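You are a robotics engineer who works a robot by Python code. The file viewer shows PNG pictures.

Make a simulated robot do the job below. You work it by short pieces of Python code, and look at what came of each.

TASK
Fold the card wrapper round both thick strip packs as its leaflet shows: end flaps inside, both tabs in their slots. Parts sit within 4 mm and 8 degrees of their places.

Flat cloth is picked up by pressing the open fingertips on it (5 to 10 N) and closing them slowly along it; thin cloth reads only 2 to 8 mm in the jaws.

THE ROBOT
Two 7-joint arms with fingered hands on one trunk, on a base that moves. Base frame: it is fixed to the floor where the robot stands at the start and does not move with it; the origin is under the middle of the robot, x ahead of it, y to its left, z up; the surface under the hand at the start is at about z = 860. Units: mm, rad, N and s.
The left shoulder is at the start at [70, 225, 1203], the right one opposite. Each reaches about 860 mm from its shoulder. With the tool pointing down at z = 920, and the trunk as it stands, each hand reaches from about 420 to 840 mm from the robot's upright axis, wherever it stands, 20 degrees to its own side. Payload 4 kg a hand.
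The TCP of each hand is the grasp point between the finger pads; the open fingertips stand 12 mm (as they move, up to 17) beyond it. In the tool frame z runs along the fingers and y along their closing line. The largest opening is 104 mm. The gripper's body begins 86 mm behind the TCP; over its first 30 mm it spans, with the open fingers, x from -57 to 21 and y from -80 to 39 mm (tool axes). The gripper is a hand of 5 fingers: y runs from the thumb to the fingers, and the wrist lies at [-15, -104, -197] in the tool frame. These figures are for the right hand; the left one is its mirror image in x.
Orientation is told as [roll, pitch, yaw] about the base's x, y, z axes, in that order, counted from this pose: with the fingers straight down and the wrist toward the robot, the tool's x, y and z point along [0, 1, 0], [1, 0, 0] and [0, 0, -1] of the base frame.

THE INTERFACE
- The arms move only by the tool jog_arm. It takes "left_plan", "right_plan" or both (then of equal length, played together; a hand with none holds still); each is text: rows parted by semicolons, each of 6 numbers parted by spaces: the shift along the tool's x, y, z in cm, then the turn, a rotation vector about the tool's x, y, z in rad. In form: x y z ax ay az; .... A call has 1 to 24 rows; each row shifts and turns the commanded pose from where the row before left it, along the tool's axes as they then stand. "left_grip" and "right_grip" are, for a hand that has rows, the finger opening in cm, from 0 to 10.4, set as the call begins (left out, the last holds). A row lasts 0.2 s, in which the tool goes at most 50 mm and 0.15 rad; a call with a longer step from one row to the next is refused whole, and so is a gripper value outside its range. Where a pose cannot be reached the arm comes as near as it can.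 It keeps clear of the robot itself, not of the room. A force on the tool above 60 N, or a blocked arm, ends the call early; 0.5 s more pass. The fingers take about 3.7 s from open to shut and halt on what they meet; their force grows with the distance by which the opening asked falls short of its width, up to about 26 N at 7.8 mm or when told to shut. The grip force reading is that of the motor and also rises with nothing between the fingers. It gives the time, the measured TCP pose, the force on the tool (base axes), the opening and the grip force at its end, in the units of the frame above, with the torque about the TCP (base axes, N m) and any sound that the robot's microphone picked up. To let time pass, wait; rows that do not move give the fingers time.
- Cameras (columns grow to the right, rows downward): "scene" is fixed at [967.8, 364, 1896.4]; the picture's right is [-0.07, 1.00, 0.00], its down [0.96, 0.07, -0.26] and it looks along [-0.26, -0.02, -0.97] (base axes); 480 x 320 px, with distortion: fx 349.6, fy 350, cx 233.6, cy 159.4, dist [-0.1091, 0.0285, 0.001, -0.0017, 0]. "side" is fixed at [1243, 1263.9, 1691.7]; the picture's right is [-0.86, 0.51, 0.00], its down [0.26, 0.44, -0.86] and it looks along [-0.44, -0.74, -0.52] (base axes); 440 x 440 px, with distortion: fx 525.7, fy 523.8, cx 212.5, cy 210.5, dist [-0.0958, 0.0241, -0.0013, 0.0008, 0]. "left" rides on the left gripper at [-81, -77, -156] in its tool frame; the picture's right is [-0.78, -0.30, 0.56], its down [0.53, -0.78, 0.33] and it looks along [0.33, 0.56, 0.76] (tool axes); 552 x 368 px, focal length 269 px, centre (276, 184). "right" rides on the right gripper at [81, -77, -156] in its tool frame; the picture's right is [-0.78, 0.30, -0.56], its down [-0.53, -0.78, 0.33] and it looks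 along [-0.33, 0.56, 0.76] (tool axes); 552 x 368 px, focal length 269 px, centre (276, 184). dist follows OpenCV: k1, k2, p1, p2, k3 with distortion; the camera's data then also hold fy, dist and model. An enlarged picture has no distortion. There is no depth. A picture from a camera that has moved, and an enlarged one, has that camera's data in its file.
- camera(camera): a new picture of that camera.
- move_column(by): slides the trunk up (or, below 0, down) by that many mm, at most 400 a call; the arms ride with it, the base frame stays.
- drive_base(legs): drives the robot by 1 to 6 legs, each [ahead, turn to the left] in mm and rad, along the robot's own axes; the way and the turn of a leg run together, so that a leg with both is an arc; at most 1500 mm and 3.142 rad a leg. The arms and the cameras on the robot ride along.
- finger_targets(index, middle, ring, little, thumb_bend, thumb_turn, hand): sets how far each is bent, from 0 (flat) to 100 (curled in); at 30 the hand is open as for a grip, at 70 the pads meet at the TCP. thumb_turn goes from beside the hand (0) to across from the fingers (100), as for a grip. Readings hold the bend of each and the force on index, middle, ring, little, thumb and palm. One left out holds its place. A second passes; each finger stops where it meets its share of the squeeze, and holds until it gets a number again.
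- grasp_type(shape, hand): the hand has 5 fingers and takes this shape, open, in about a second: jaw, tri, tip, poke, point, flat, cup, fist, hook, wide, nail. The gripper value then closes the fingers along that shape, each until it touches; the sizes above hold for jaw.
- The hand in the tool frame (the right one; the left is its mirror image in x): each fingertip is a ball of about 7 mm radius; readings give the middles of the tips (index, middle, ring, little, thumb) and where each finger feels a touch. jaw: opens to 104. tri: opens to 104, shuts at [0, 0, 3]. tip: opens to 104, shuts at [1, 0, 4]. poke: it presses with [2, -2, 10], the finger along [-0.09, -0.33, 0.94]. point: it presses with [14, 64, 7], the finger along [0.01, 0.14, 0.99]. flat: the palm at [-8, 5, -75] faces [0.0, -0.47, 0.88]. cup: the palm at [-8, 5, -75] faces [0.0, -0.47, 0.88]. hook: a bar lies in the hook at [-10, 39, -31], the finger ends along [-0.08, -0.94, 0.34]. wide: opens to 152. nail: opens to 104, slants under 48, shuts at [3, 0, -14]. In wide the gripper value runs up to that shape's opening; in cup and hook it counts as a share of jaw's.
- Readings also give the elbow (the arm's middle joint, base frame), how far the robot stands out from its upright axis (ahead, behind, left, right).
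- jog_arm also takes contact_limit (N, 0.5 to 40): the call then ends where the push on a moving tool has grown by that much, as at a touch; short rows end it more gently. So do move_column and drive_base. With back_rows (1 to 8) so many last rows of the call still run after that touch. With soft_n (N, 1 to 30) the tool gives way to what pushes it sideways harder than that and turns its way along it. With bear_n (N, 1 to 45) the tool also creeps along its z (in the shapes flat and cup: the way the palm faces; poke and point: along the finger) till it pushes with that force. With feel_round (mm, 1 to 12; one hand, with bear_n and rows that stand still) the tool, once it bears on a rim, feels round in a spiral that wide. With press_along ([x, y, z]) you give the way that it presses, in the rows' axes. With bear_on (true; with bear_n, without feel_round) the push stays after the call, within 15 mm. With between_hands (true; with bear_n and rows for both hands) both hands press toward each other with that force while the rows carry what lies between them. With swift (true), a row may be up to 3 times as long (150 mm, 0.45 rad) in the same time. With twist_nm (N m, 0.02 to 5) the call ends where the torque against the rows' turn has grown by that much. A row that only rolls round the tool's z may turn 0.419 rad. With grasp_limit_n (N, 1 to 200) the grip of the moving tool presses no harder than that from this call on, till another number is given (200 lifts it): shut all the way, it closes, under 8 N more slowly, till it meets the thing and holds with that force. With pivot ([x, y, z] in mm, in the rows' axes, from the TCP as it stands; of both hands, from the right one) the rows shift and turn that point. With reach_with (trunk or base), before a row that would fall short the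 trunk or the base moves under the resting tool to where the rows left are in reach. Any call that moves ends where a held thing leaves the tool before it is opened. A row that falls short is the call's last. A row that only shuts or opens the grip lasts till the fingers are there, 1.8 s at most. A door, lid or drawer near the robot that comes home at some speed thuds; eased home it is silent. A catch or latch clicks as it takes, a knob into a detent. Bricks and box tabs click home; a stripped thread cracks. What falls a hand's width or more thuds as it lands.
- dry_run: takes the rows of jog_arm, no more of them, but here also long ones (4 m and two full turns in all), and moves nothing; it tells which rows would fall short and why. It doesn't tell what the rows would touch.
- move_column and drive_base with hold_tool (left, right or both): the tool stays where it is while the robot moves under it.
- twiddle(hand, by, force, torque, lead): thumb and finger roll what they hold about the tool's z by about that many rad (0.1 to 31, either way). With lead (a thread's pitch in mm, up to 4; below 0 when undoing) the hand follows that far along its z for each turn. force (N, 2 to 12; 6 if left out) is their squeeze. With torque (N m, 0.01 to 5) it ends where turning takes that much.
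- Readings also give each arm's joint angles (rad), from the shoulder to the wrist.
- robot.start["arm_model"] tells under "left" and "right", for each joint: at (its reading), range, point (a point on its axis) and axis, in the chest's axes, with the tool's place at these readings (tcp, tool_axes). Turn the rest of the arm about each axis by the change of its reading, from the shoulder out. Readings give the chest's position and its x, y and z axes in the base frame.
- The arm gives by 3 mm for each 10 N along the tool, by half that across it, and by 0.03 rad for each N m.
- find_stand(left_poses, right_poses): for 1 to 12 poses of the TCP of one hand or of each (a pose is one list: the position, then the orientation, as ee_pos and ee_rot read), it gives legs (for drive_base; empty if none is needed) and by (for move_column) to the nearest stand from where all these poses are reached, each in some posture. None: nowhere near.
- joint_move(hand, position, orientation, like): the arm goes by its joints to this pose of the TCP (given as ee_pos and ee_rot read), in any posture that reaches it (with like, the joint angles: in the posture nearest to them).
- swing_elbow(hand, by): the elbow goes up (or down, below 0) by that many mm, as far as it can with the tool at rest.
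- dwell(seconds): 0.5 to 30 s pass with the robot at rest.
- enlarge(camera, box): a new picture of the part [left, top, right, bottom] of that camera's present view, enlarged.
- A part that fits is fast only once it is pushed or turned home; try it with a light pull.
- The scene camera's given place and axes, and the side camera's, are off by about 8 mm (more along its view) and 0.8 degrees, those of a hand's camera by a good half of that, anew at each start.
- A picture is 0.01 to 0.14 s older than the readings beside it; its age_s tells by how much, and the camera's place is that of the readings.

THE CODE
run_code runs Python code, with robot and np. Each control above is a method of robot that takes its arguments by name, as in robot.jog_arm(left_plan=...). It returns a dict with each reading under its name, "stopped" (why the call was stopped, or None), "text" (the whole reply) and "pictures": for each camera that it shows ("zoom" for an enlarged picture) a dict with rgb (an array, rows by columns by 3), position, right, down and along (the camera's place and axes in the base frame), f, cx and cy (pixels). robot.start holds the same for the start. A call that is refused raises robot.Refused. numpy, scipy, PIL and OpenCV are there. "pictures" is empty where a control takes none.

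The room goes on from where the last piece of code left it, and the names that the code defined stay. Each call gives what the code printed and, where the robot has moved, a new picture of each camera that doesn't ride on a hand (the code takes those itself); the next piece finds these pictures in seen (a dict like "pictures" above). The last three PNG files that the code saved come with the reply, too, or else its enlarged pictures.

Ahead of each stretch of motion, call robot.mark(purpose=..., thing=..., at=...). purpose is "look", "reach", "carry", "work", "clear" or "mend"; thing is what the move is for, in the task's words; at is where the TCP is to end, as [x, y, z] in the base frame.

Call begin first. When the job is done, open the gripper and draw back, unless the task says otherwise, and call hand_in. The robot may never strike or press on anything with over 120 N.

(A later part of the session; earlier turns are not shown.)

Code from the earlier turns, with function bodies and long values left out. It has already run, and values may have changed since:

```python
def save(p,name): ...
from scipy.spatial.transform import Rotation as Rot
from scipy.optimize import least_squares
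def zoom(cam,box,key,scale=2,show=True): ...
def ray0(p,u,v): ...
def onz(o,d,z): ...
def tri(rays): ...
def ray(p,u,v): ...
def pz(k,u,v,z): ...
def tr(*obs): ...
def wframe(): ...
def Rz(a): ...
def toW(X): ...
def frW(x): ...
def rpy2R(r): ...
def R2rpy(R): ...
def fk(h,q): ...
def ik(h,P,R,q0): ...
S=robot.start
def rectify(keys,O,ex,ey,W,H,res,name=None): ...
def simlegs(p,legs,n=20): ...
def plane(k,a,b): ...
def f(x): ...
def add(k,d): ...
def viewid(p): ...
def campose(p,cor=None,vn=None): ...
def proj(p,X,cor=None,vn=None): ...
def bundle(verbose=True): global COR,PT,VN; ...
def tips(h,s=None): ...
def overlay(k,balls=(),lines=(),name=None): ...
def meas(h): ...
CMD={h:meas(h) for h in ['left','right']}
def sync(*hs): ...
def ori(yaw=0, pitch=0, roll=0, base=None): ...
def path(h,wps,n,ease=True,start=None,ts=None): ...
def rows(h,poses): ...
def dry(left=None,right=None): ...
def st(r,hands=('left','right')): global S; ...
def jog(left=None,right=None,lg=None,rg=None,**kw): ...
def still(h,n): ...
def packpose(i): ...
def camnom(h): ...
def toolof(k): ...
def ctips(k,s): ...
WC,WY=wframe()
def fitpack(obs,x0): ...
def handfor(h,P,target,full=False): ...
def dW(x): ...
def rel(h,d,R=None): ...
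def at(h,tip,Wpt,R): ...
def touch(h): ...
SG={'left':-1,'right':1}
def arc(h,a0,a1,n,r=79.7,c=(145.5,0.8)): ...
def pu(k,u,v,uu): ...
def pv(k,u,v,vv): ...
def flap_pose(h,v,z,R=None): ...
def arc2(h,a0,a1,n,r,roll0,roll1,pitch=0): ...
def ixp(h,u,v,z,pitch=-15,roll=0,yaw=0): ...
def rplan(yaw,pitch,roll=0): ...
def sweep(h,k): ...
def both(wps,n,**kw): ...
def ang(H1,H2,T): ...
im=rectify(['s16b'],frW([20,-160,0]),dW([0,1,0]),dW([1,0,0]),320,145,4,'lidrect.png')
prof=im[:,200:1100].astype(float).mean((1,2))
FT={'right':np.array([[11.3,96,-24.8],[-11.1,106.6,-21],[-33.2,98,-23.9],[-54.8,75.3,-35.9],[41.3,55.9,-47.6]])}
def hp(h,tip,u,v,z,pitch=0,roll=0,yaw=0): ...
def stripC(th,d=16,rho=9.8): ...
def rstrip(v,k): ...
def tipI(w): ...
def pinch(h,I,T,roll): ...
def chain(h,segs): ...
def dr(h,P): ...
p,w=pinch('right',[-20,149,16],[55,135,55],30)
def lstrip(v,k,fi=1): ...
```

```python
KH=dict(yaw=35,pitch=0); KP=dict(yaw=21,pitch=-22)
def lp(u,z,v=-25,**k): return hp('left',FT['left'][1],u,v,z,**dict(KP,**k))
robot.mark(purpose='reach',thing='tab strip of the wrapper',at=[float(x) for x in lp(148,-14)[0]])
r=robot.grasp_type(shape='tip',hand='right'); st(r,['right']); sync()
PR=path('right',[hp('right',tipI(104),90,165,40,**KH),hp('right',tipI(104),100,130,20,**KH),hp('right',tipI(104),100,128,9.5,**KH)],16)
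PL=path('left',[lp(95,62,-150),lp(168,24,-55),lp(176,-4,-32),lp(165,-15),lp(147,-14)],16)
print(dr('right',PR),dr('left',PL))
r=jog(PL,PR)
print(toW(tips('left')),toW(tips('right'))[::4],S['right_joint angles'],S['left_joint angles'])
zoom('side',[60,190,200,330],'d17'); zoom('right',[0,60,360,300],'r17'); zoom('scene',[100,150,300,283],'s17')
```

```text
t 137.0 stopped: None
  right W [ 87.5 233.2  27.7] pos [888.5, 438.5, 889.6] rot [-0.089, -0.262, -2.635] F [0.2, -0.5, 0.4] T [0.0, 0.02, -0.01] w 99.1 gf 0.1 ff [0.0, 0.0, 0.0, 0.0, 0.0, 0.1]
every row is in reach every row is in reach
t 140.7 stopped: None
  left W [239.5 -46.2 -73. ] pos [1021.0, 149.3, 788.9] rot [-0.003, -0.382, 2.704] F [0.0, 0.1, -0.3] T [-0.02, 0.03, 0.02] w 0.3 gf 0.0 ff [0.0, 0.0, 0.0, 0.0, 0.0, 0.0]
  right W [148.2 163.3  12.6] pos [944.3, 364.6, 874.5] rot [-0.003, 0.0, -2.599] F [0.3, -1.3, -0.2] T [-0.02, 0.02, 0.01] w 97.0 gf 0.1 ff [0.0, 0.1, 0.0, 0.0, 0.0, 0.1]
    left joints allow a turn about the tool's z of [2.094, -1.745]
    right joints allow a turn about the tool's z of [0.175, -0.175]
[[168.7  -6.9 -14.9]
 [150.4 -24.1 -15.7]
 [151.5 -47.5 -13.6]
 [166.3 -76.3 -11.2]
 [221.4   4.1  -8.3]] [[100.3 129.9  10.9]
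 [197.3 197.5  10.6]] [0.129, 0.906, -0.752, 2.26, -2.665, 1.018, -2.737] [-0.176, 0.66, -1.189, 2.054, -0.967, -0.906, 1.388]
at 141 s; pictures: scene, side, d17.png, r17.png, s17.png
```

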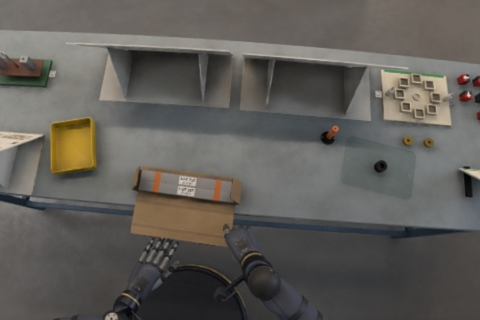

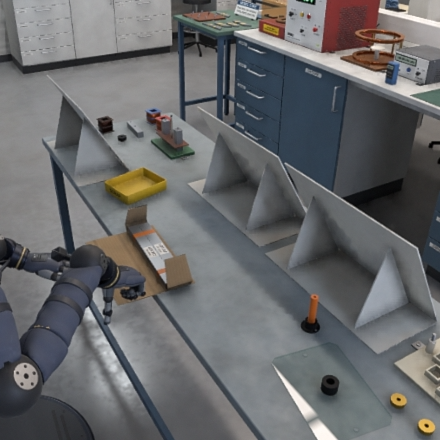

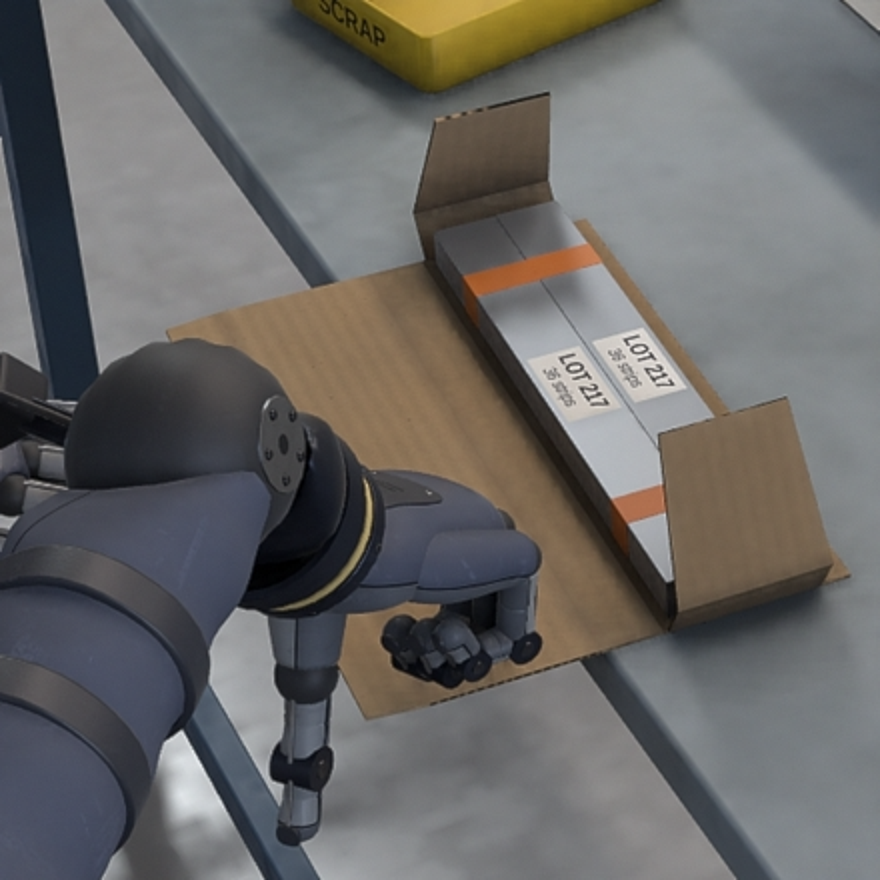

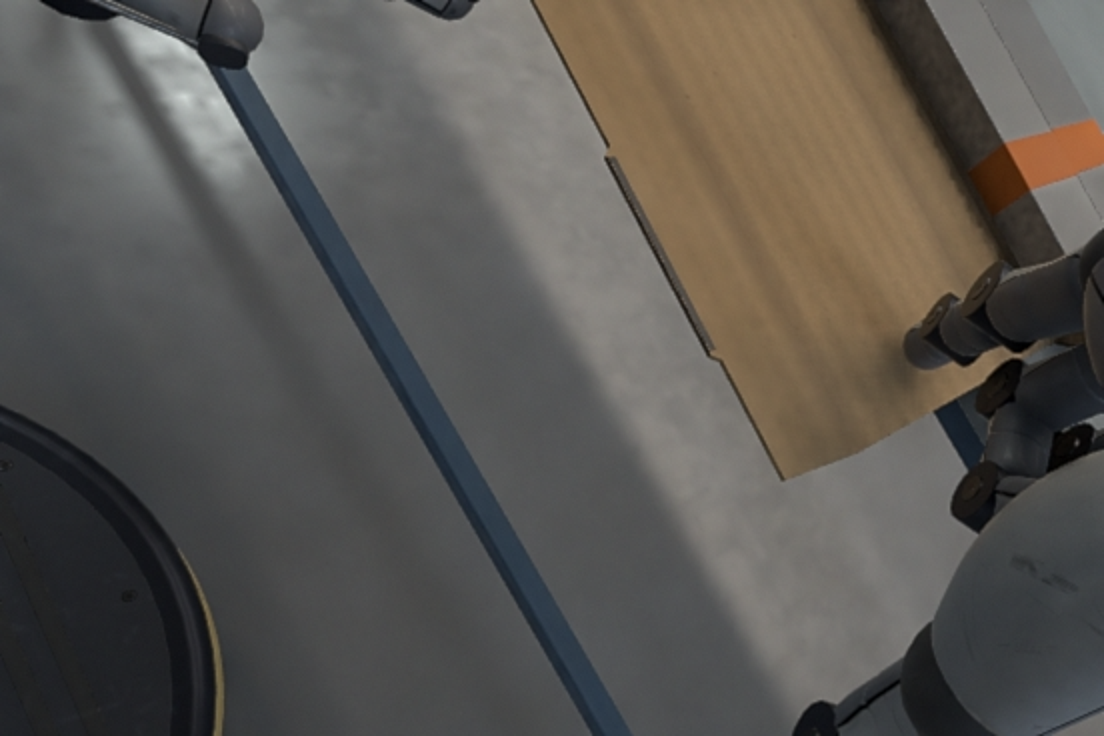

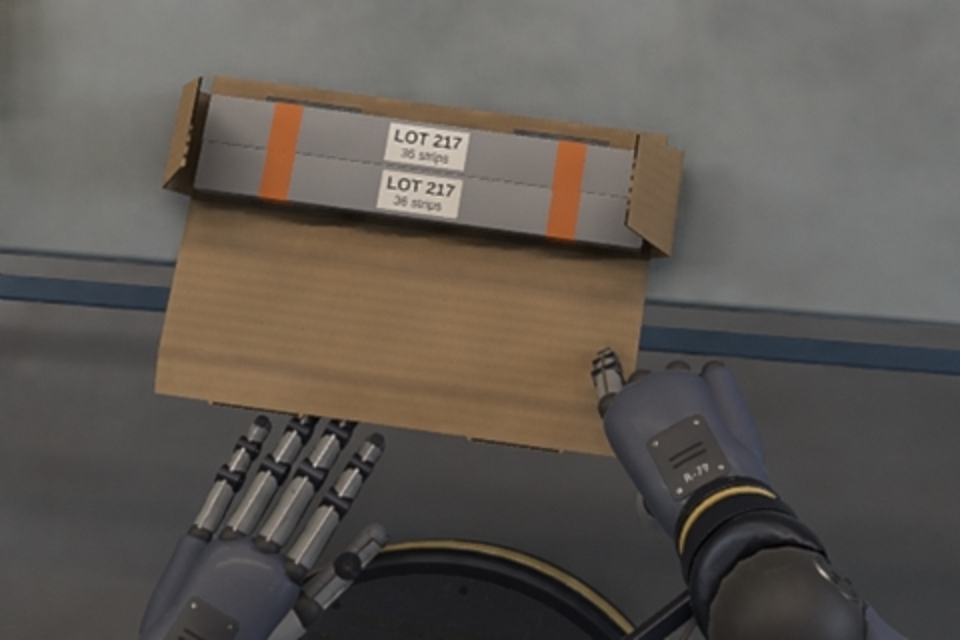

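```python
sync()
robot.mark(purpose='work',thing='tab strip, bent at its crease',at=[float(x) for x in lp(*stripC(120))[0]])
PL=[lp(*stripC(t)) for t in (0,12,25,38,50,62,75)]
PR=path('right',[rel('right',[0,0,-4])],2); PR=PR+[PR[-1]]*5
r=jog(PL,PR,contact_limit=22)
print(toW(tips('left'))[1:3],toW(tips('right'))[0],touch('left'),touch('right'))
zoom('side',[60,190,200,330],'d17'); zoom('right',[100,20,400,220],'r17'); zoom('scene',[100,150,300,283],'s17')
```

```text
t 143.4 stopped: None
  left W [232.8 -48.1 -48.2] pos [1014.1, 147.9, 813.7] rot [-0.002, -0.386, 2.708] F [3.1, -0.8, -4.0] T [0.0, 0.02, -0.01] w 0.3 gf 0.0 ff [0.0, 3.8, 0.6, 0.1, 0.0, 0.0]
  right W [148.2 162.8  12.2] pos [944.3, 364.1, 874.1] rot [-0.002, -0.017, -2.601] F [0.4, 1.5, 7.5] T [-0.19, 0.27, -0.07] w 104.2 gf 0.0 ff [6.2, 0.0, 0.0, 0.0, 0.0, 0.0]
    left_touch [None, [11.9, 100.4, -31.1], [36.9, 99.4, -28.4], None, None]
    right_touch [[0.3, 57.6, 6.3], None, None, None, None]
    left joints allow a turn about the tool's z of [4.014, -1.745]
    right joints allow a turn about the tool's z of [0.175, -0.175]
[[144.1 -25.    6.2]
 [145.1 -50.3   9. ]] [ 99.8 129.1  11.1] [None, [152.5, -30.2, 18.4], [143.5, -53.5, 15.5], None, None] [[101.1, 129.6, 6.9], None, None, None, None]
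at 143 s; pictures: scene, side, d17.png, r17.png, s17.png
```

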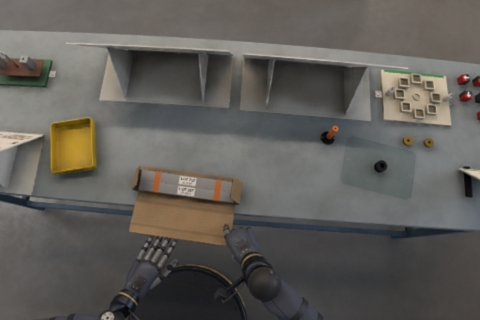

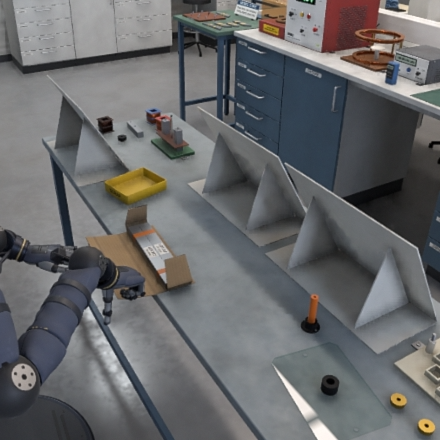

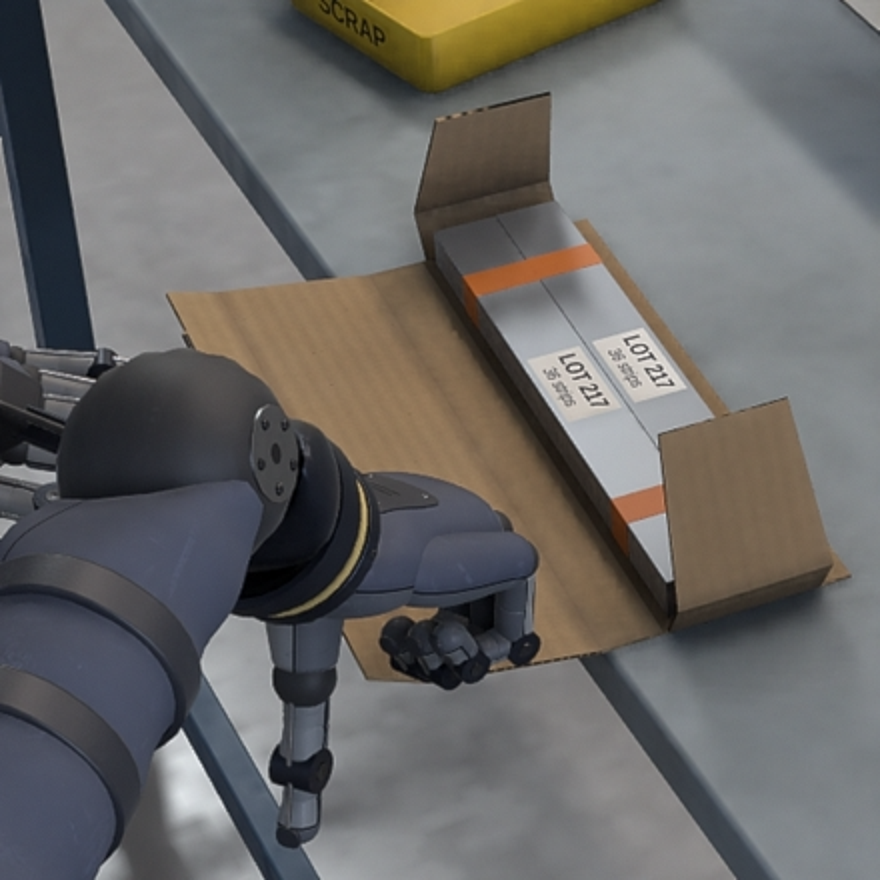

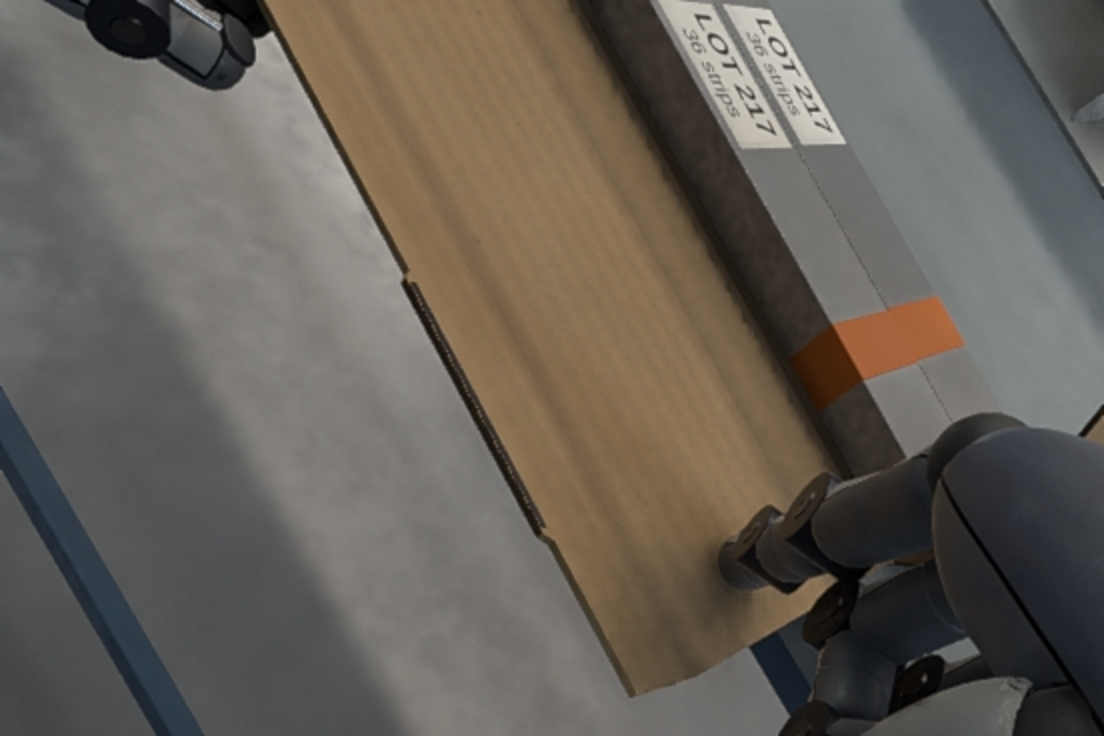

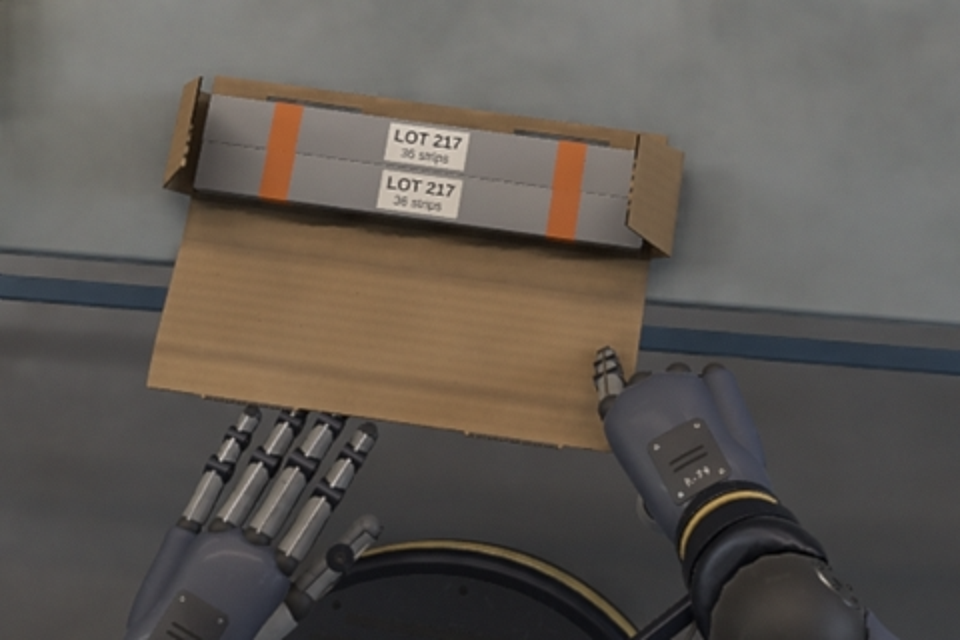

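```python
print(pv('d17',210,292,-146.3),pv('d17',167,293,-143))
PL=path('left',[lp(143,17),lp(139,21),lp(134,22)],7,ease=False)
PR=path('right',[rel('right',[0,0,-7])],3); PR=PR+[PR[-1]]*4
r=jog(PL,PR,contact_limit=22)
print(toW(tips('left'))[1:3],toW(tips('right'))[0],touch('left'),touch('right'))
zoom('side',[60,190,200,330],'d17'); zoom('right',[100,20,400,220],'r17'); zoom('scene',[100,150,300,283],'s17')
```

```text
[ 133.2 -146.3   11.9] [ 152.7 -143.    19.3]
t 145.4 stopped: None
  left W [225.4 -49.5 -39.5] pos [1006.7, 147.0, 822.4] rot [-0.006, -0.368, 2.718] F [4.4, -3.5, -9.5] T [0.01, -0.53, 0.24] w 0.3 gf 0.0 ff [0.0, 6.4, 3.7, 0.1, 0.1, 0.0]
  right W [147.3 160.5  12.8] pos [943.2, 361.8, 874.7] rot [-0.005, -0.046, -2.6] F [1.2, 2.6, 18.7] T [-0.53, 0.9, -0.12] w 104.2 gf 0.2 ff [17.0, 0.1, 0.0, 0.1, 0.0, 0.0]
    left_touch [None, [15.8, 111.8, -21.5], [36.4, 100.3, -29.9], None, None]
    right_touch [[1.1, 59.8, 4.7], None, None, None, None]
    left joints allow a turn about the tool's z of [2.094, -1.745]
    right joints allow a turn about the tool's z of [0.175, -0.175]
[[135.  -28.9  15.8]
 [136.8 -52.6  17.7]] [ 97.6 125.1  14.7] [None, [129.3, -30.8, 20.7], [135.0, -55.0, 24.3], None, None] [[98.8, 125.2, 10.9], None, None, None, None]
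at 146 s; pictures: scene, side, d17.png, r17.png, s17.png
```

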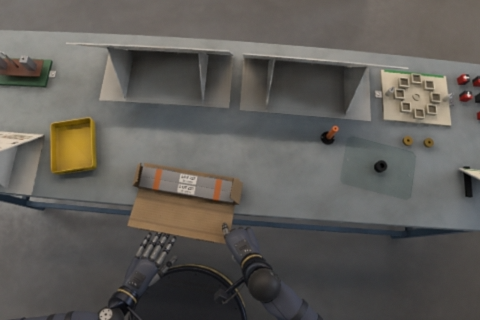

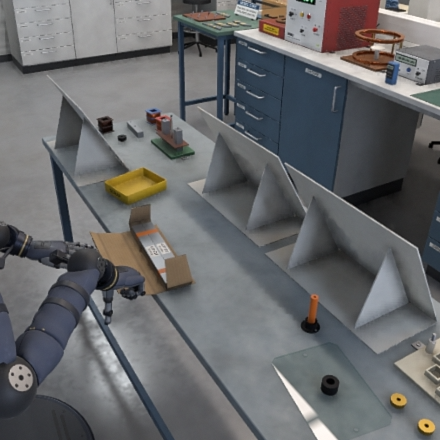

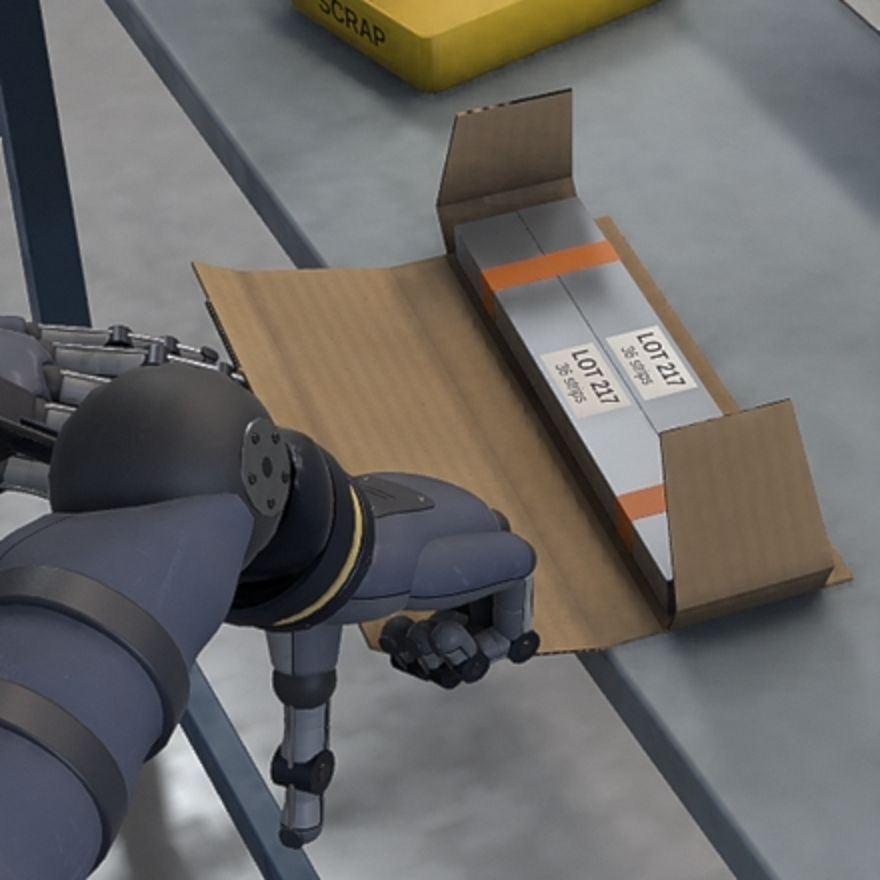

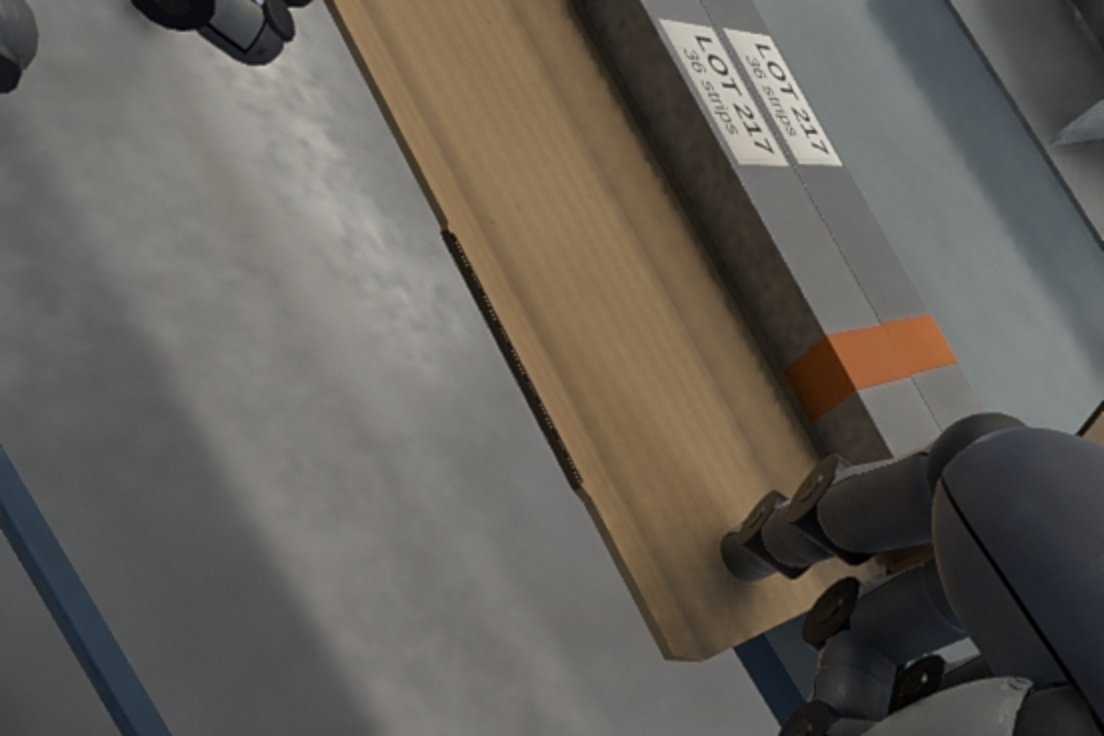

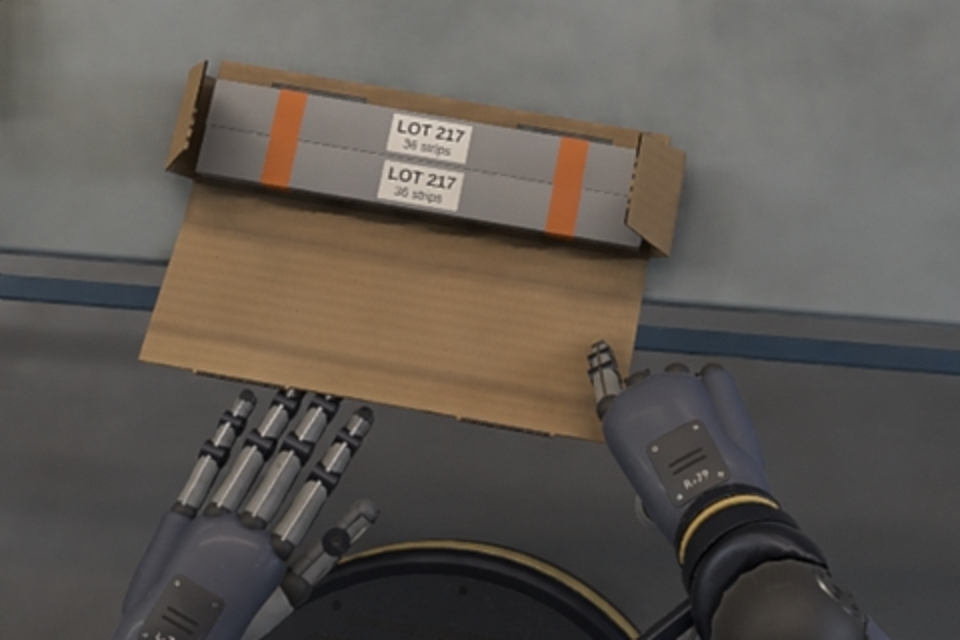

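```python
def refit(k,pts):
    global WC,WY
    X=np.array([pz(k,u,v,WC[2]+w[2])[:2] for (u,v),w in pts]); M=np.array([w[:2] for _,w in pts],float)
    s=least_squares(lambda x:(x[:2]+M@Rz(x[2])[:2,:2].T-X).ravel(),[WC[0],WC[1],WY])
    print('frame shift',toW([s.x[0],s.x[1],WC[2]]),'turn',round(np.degrees(s.x[2]-WY),2),'res',s.fun)
    WC=np.array([s.x[0],s.x[1],WC[2]]); WY=s.x[2]
print([toW(pz('s16',u,v,WC[2]+z)) for u,v,z in [(207,124,0),(773,199,0),(200,147,18),(178,265,18),(425,182,18),(508,303,18)]])
refit('s17',[((222,61),(-45.8,-146.2,0)),((671,135),(-45.8,146.2,0)),((216,78),(-29.3,-139.6,18)),((195,171),(30.3,-139.6,18)),((395,112),(-26.4,-25,18)),((456,212),(27.4,25,18))])
PL=path('left',[lp(148,14),lp(151,12),lp(147.5,16),lp(144,18)],8,ease=False)
r=jog(PL,None,contact_limit=22)
print(toW(tips('left'))[1:3],toW(tips('right'))[0],touch('left'),touch('right'),S['right_wrist_force'])
zoom('side',[70,200,170,300],'d17'); zoom('right',[100,0,400,200],'r17')
```

```text
[array([ -45.5, -145.6,    0. ]), array([-45.4, 146.4,   0. ]), array([ -29.6, -141.4,   18. ]), array([  30.6, -140.2,   18. ]), array([-27. , -26.6,  18. ]), array([27.5, 24.3, 18. ])]
frame shift [-5.3 -0.4  0. ] turn -2.07 res [-1.  -0.8  0.1 -1.2  0.6  1.4 -0.   0.3  1.   0.2 -0.7  0.2]
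t 147.9 stopped: None
  left W [235.2 -48.9 -43.2] pos [1008.7, 138.5, 818.7] rot [-0.006, -0.379, 2.675] F [6.6, -0.5, -7.1] T [-0.1, -0.22, -0.12] w 0.3 gf 0.1 ff [0.1, 8.0, 1.6, 0.1, 0.0, 0.0]
    left_touch [None, [13.3, 112.6, -21.1], [37.8, 100.2, -29.8], None, None]
    right_touch [[0.8, 58.8, 5.5], None, None, None, None]
    left joints allow a turn about the tool's z of [2.094, -1.745]
[[146.7 -24.6  13.7]
 [147.1 -51.1  14.1]] [ 98.4 130.4  12.3] [None, [139.9, -27.2, 18.0], [145.0, -55.4, 21.4], None, None] [[98.5, 129.1, 8.9], None, None, None, None] [-3.1, -1.2, 16.3]
at 148 s; pictures: scene, side, d17.png, r17.png
```

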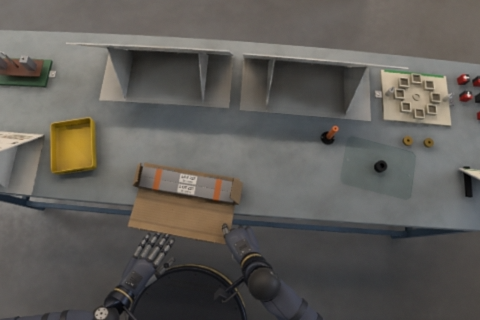

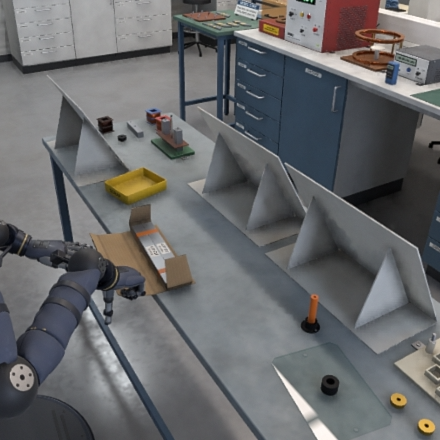

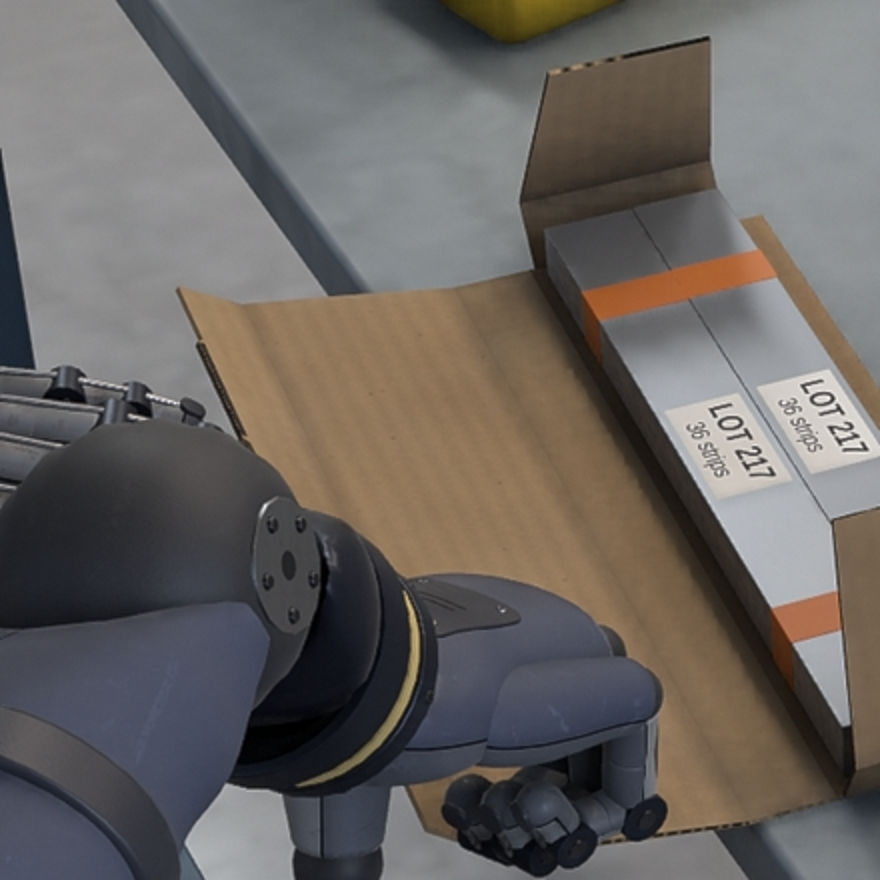

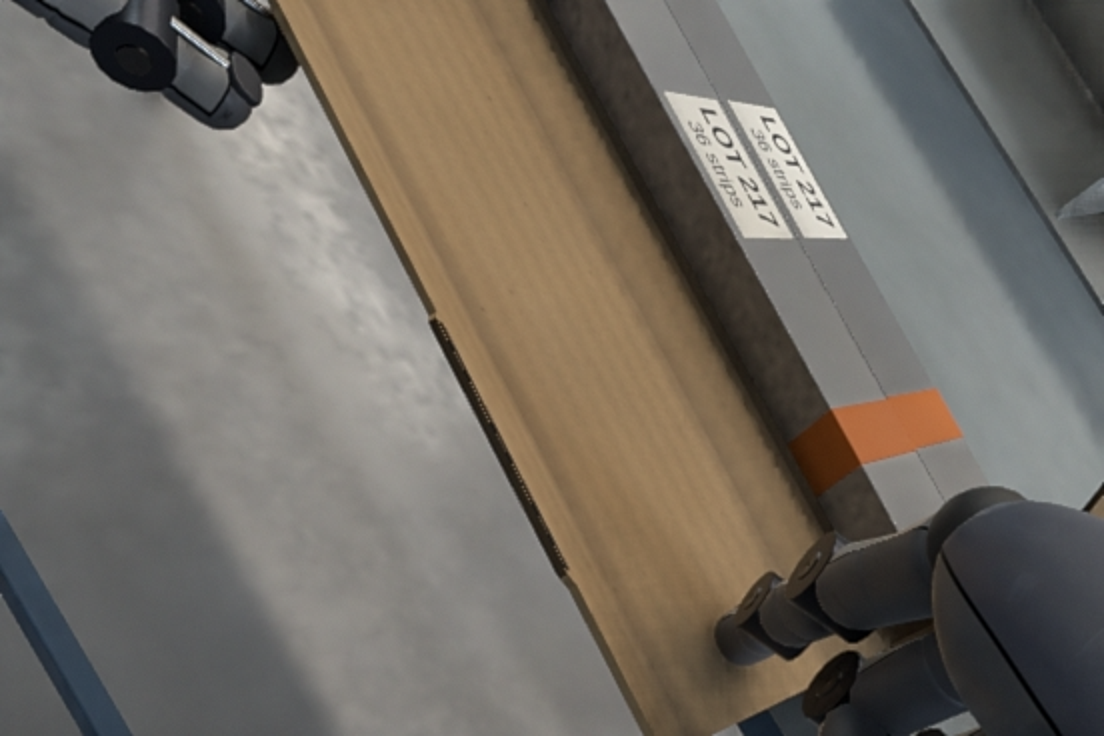

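```python
def prof(k,pts,vs=(-146.2,-146.2,-146.2,-143)):
    P=np.array([pv(k,*uv,v) for uv,v in zip(pts,vs)])[:,[0,2]]; d=np.diff(P,axis=0); print(P.round(1).tolist(),'len',np.linalg.norm(d,axis=1),'ang',np.degrees(np.arctan2(d[:,1],d[:,0]))%360); return P
prof('d17',[(533,269),(457,288),(245,304),(177,288)])
print(S['left_fingertips'],S['right_fingertips'][0],S['left_bend'],S['right_bend'],S['right_ee_rot'],toW(S['right_ee_pos']),toW(CMD['right'][0]))
zoom('left',[150,40,330,160],'l17'); zoom('right',[100,0,250,100],'r17b')
```

```text
[[33.5, -1.0], [59.4, -1.4], [128.3, 11.4], [149.4, 25.3]] len [25.9 70.1 25.3] ang [359.1  10.5  33.4]
[[-11.2, 96.1, -24.0], [8.5, 106.0, -19.1], [33.1, 97.0, -23.2], [54.4, 76.4, -36.1], [-40.5, 56.6, -46.9]] [-0.3, 58.2, 2.1] [0.0, 0.0, 0.0, 0.0, 70.0, 0.0] [31.0, 93.0, 95.0, 96.0, 30.0, 97.0] [-0.003, -0.043, -2.597] [144.9 165.4  11.9] [147.5 169.2   1.6]
at 149 s; pictures: l17.png, r17b.png
```

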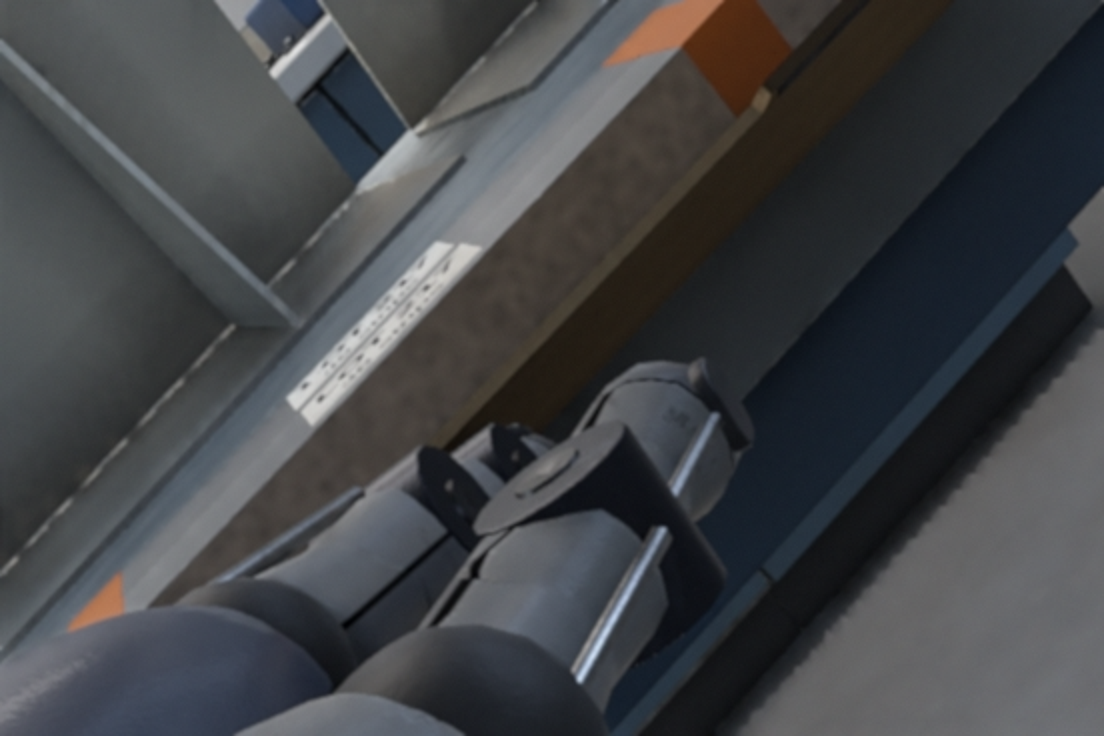

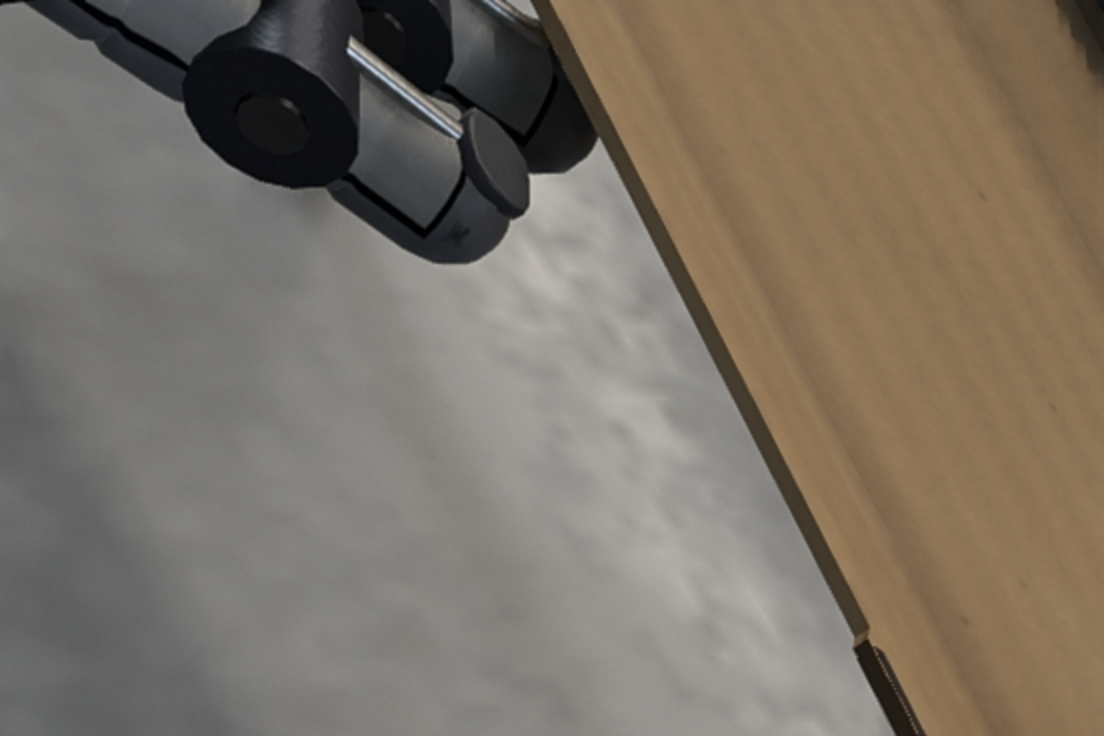

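```python
PL=path('left',[lp(147,13.5),lp(145,14)],5,ease=False)
PR=path('right',[rel('right',[0,0,-3.5])],5,ease=False)
r=jog(PL,PR,contact_limit=22)
print(toW(tips('left'))[1:3],toW(tips('right'))[0],touch('left'),touch('right'))
zoom('side',[70,200,170,300],'d17'); zoom('right',[100,0,250,100],'r17b')
```

```text
t 150.6 stopped: None
  left W [235.3 -47.5 -47.5] pos [1008.9, 139.9, 814.4] rot [-0.003, -0.377, 2.668] F [5.3, 0.1, -7.2] T [-0.15, -0.26, -0.22] w 0.3 gf 0.1 ff [0.1, 7.1, 1.2, 0.1, 0.0, 0.1]
  right W [144.5 165.6   8. ] pos [941.0, 361.3, 869.9] rot [-0.002, -0.048, -2.597] F [-1.6, -1.8, 15.2] T [-0.52, 0.79, 0.04] w 96.5 gf 0.0 ff [15.2, 0.1, 0.0, 0.1, 0.0, 0.0]
    left_touch [None, [16.0, 112.4, -22.2], [37.3, 106.7, -23.7], None, None]
    right_touch [[3.2, 60.9, 7.4], None, None, None, None]
    left joints allow a turn about the tool's z of [2.094, -1.745]
    right joints allow a turn about the tool's z of [0.175, -0.175]
[[146.3 -25.9  10. ]
 [147.1 -47.6  12.3]] [ 98.9 129.7   8.8] [None, [139.6, -27.8, 14.5], [137.4, -49.7, 13.7], None, None] [[97.7, 126.0, 3.5], None, None, None, None]
at 151 s; pictures: scene, side, d17.png, r17b.png
```

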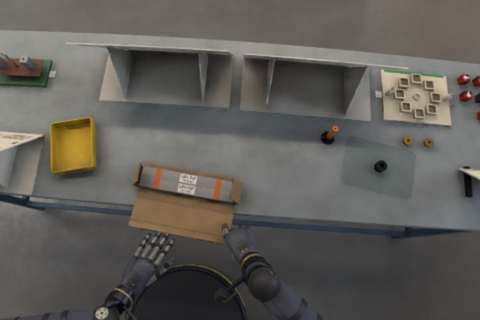

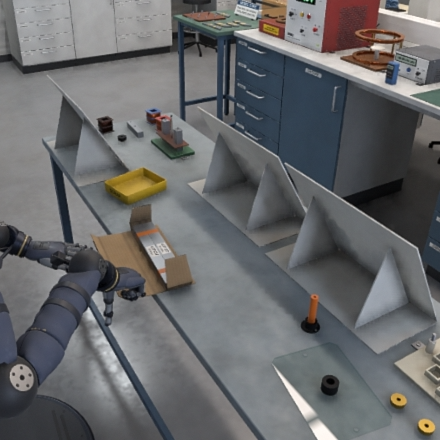

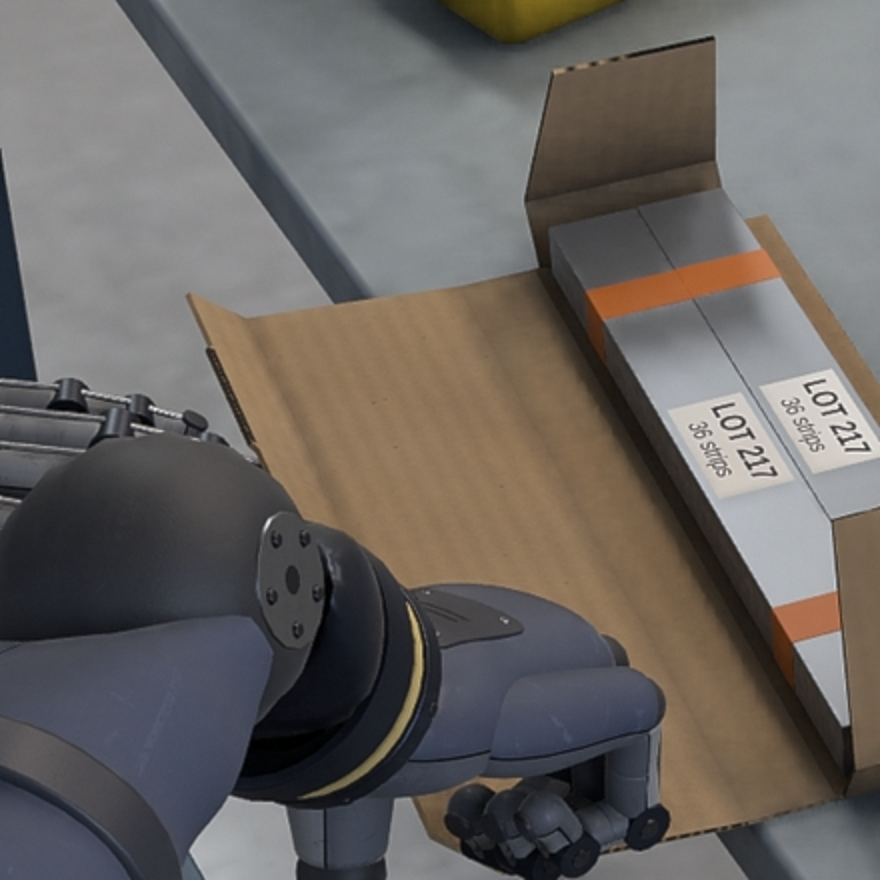

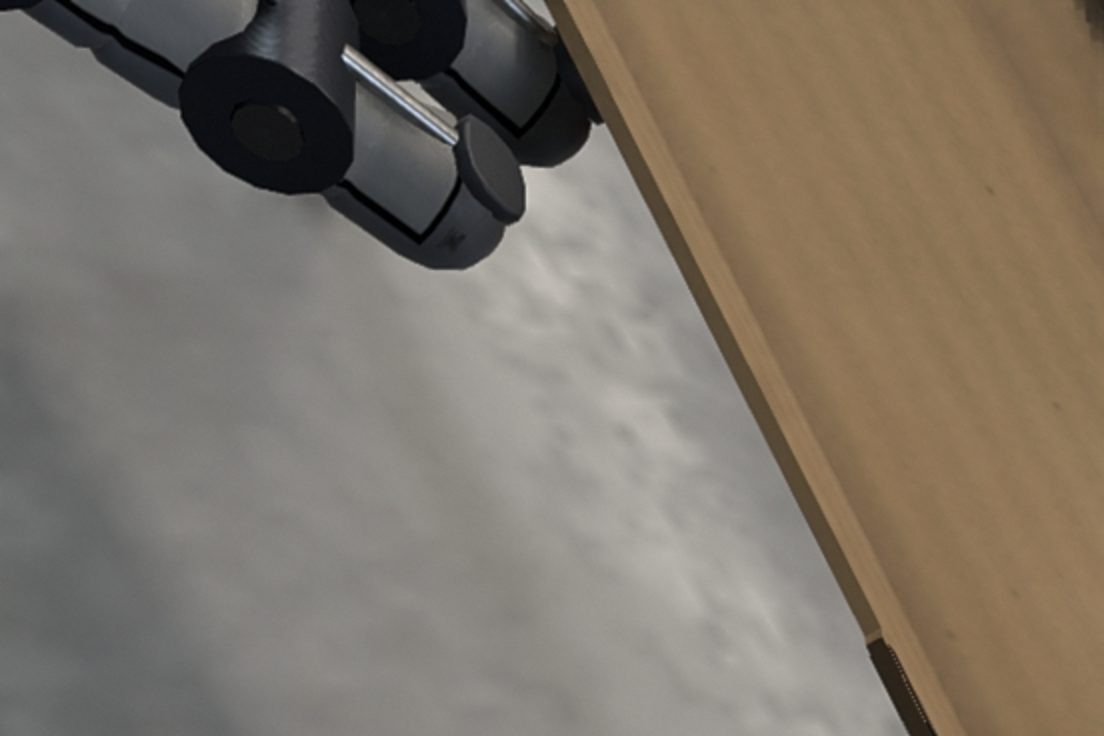

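```python
prof('d17',[(537,268),(461,288),(247,318),(187,293)])
PL=path('left',[lp(146,17.5),lp(143.5,18.5)],4,ease=False)
r=jog(PL,None,contact_limit=22)
print(toW(tips('left'))[1:3],toW(tips('right'))[0],touch('left'),touch('right'),S['right_wrist_force'])
zoom('side',[70,200,170,300],'d17'); zoom('right',[100,0,250,100],'r17b')
```

```text
[[32.2, -1.0], [58.1, -1.8], [128.3, 6.0], [146.5, 22.6]] len [25.9 70.6 24.7] ang [358.2   6.3  42.4]
t 154.3 stopped: None
  left W [234.9 -50.2 -44.7] pos [1008.2, 137.3, 817.2] rot [-0.004, -0.373, 2.673] F [6.8, -1.2, -7.5] T [-0.14, -0.33, -0.05] w 0.3 gf 0.2 ff [0.0, 9.6, 0.9, 0.0, 0.0, 0.1]
    left_touch [None, [13.7, 113.7, -17.4], [36.6, 104.5, -22.5], None, None]
    right_touch [[2.5, 60.7, 7.7], None, None, None, None]
    left joints allow a turn about the tool's z of [2.094, -1.745]
[[146.1 -27.   10.6]
 [146.  -52.2  12.1]] [ 98.3 129.2   9.9] [None, [136.9, -27.6, 12.9], [138.5, -52.7, 14.2], None, None] [[96.8, 125.5, 3.6], None, None, None, None] [-1.2, -1.1, 17.8]
at 155 s; pictures: scene, side, d17.png, r17b.png
```

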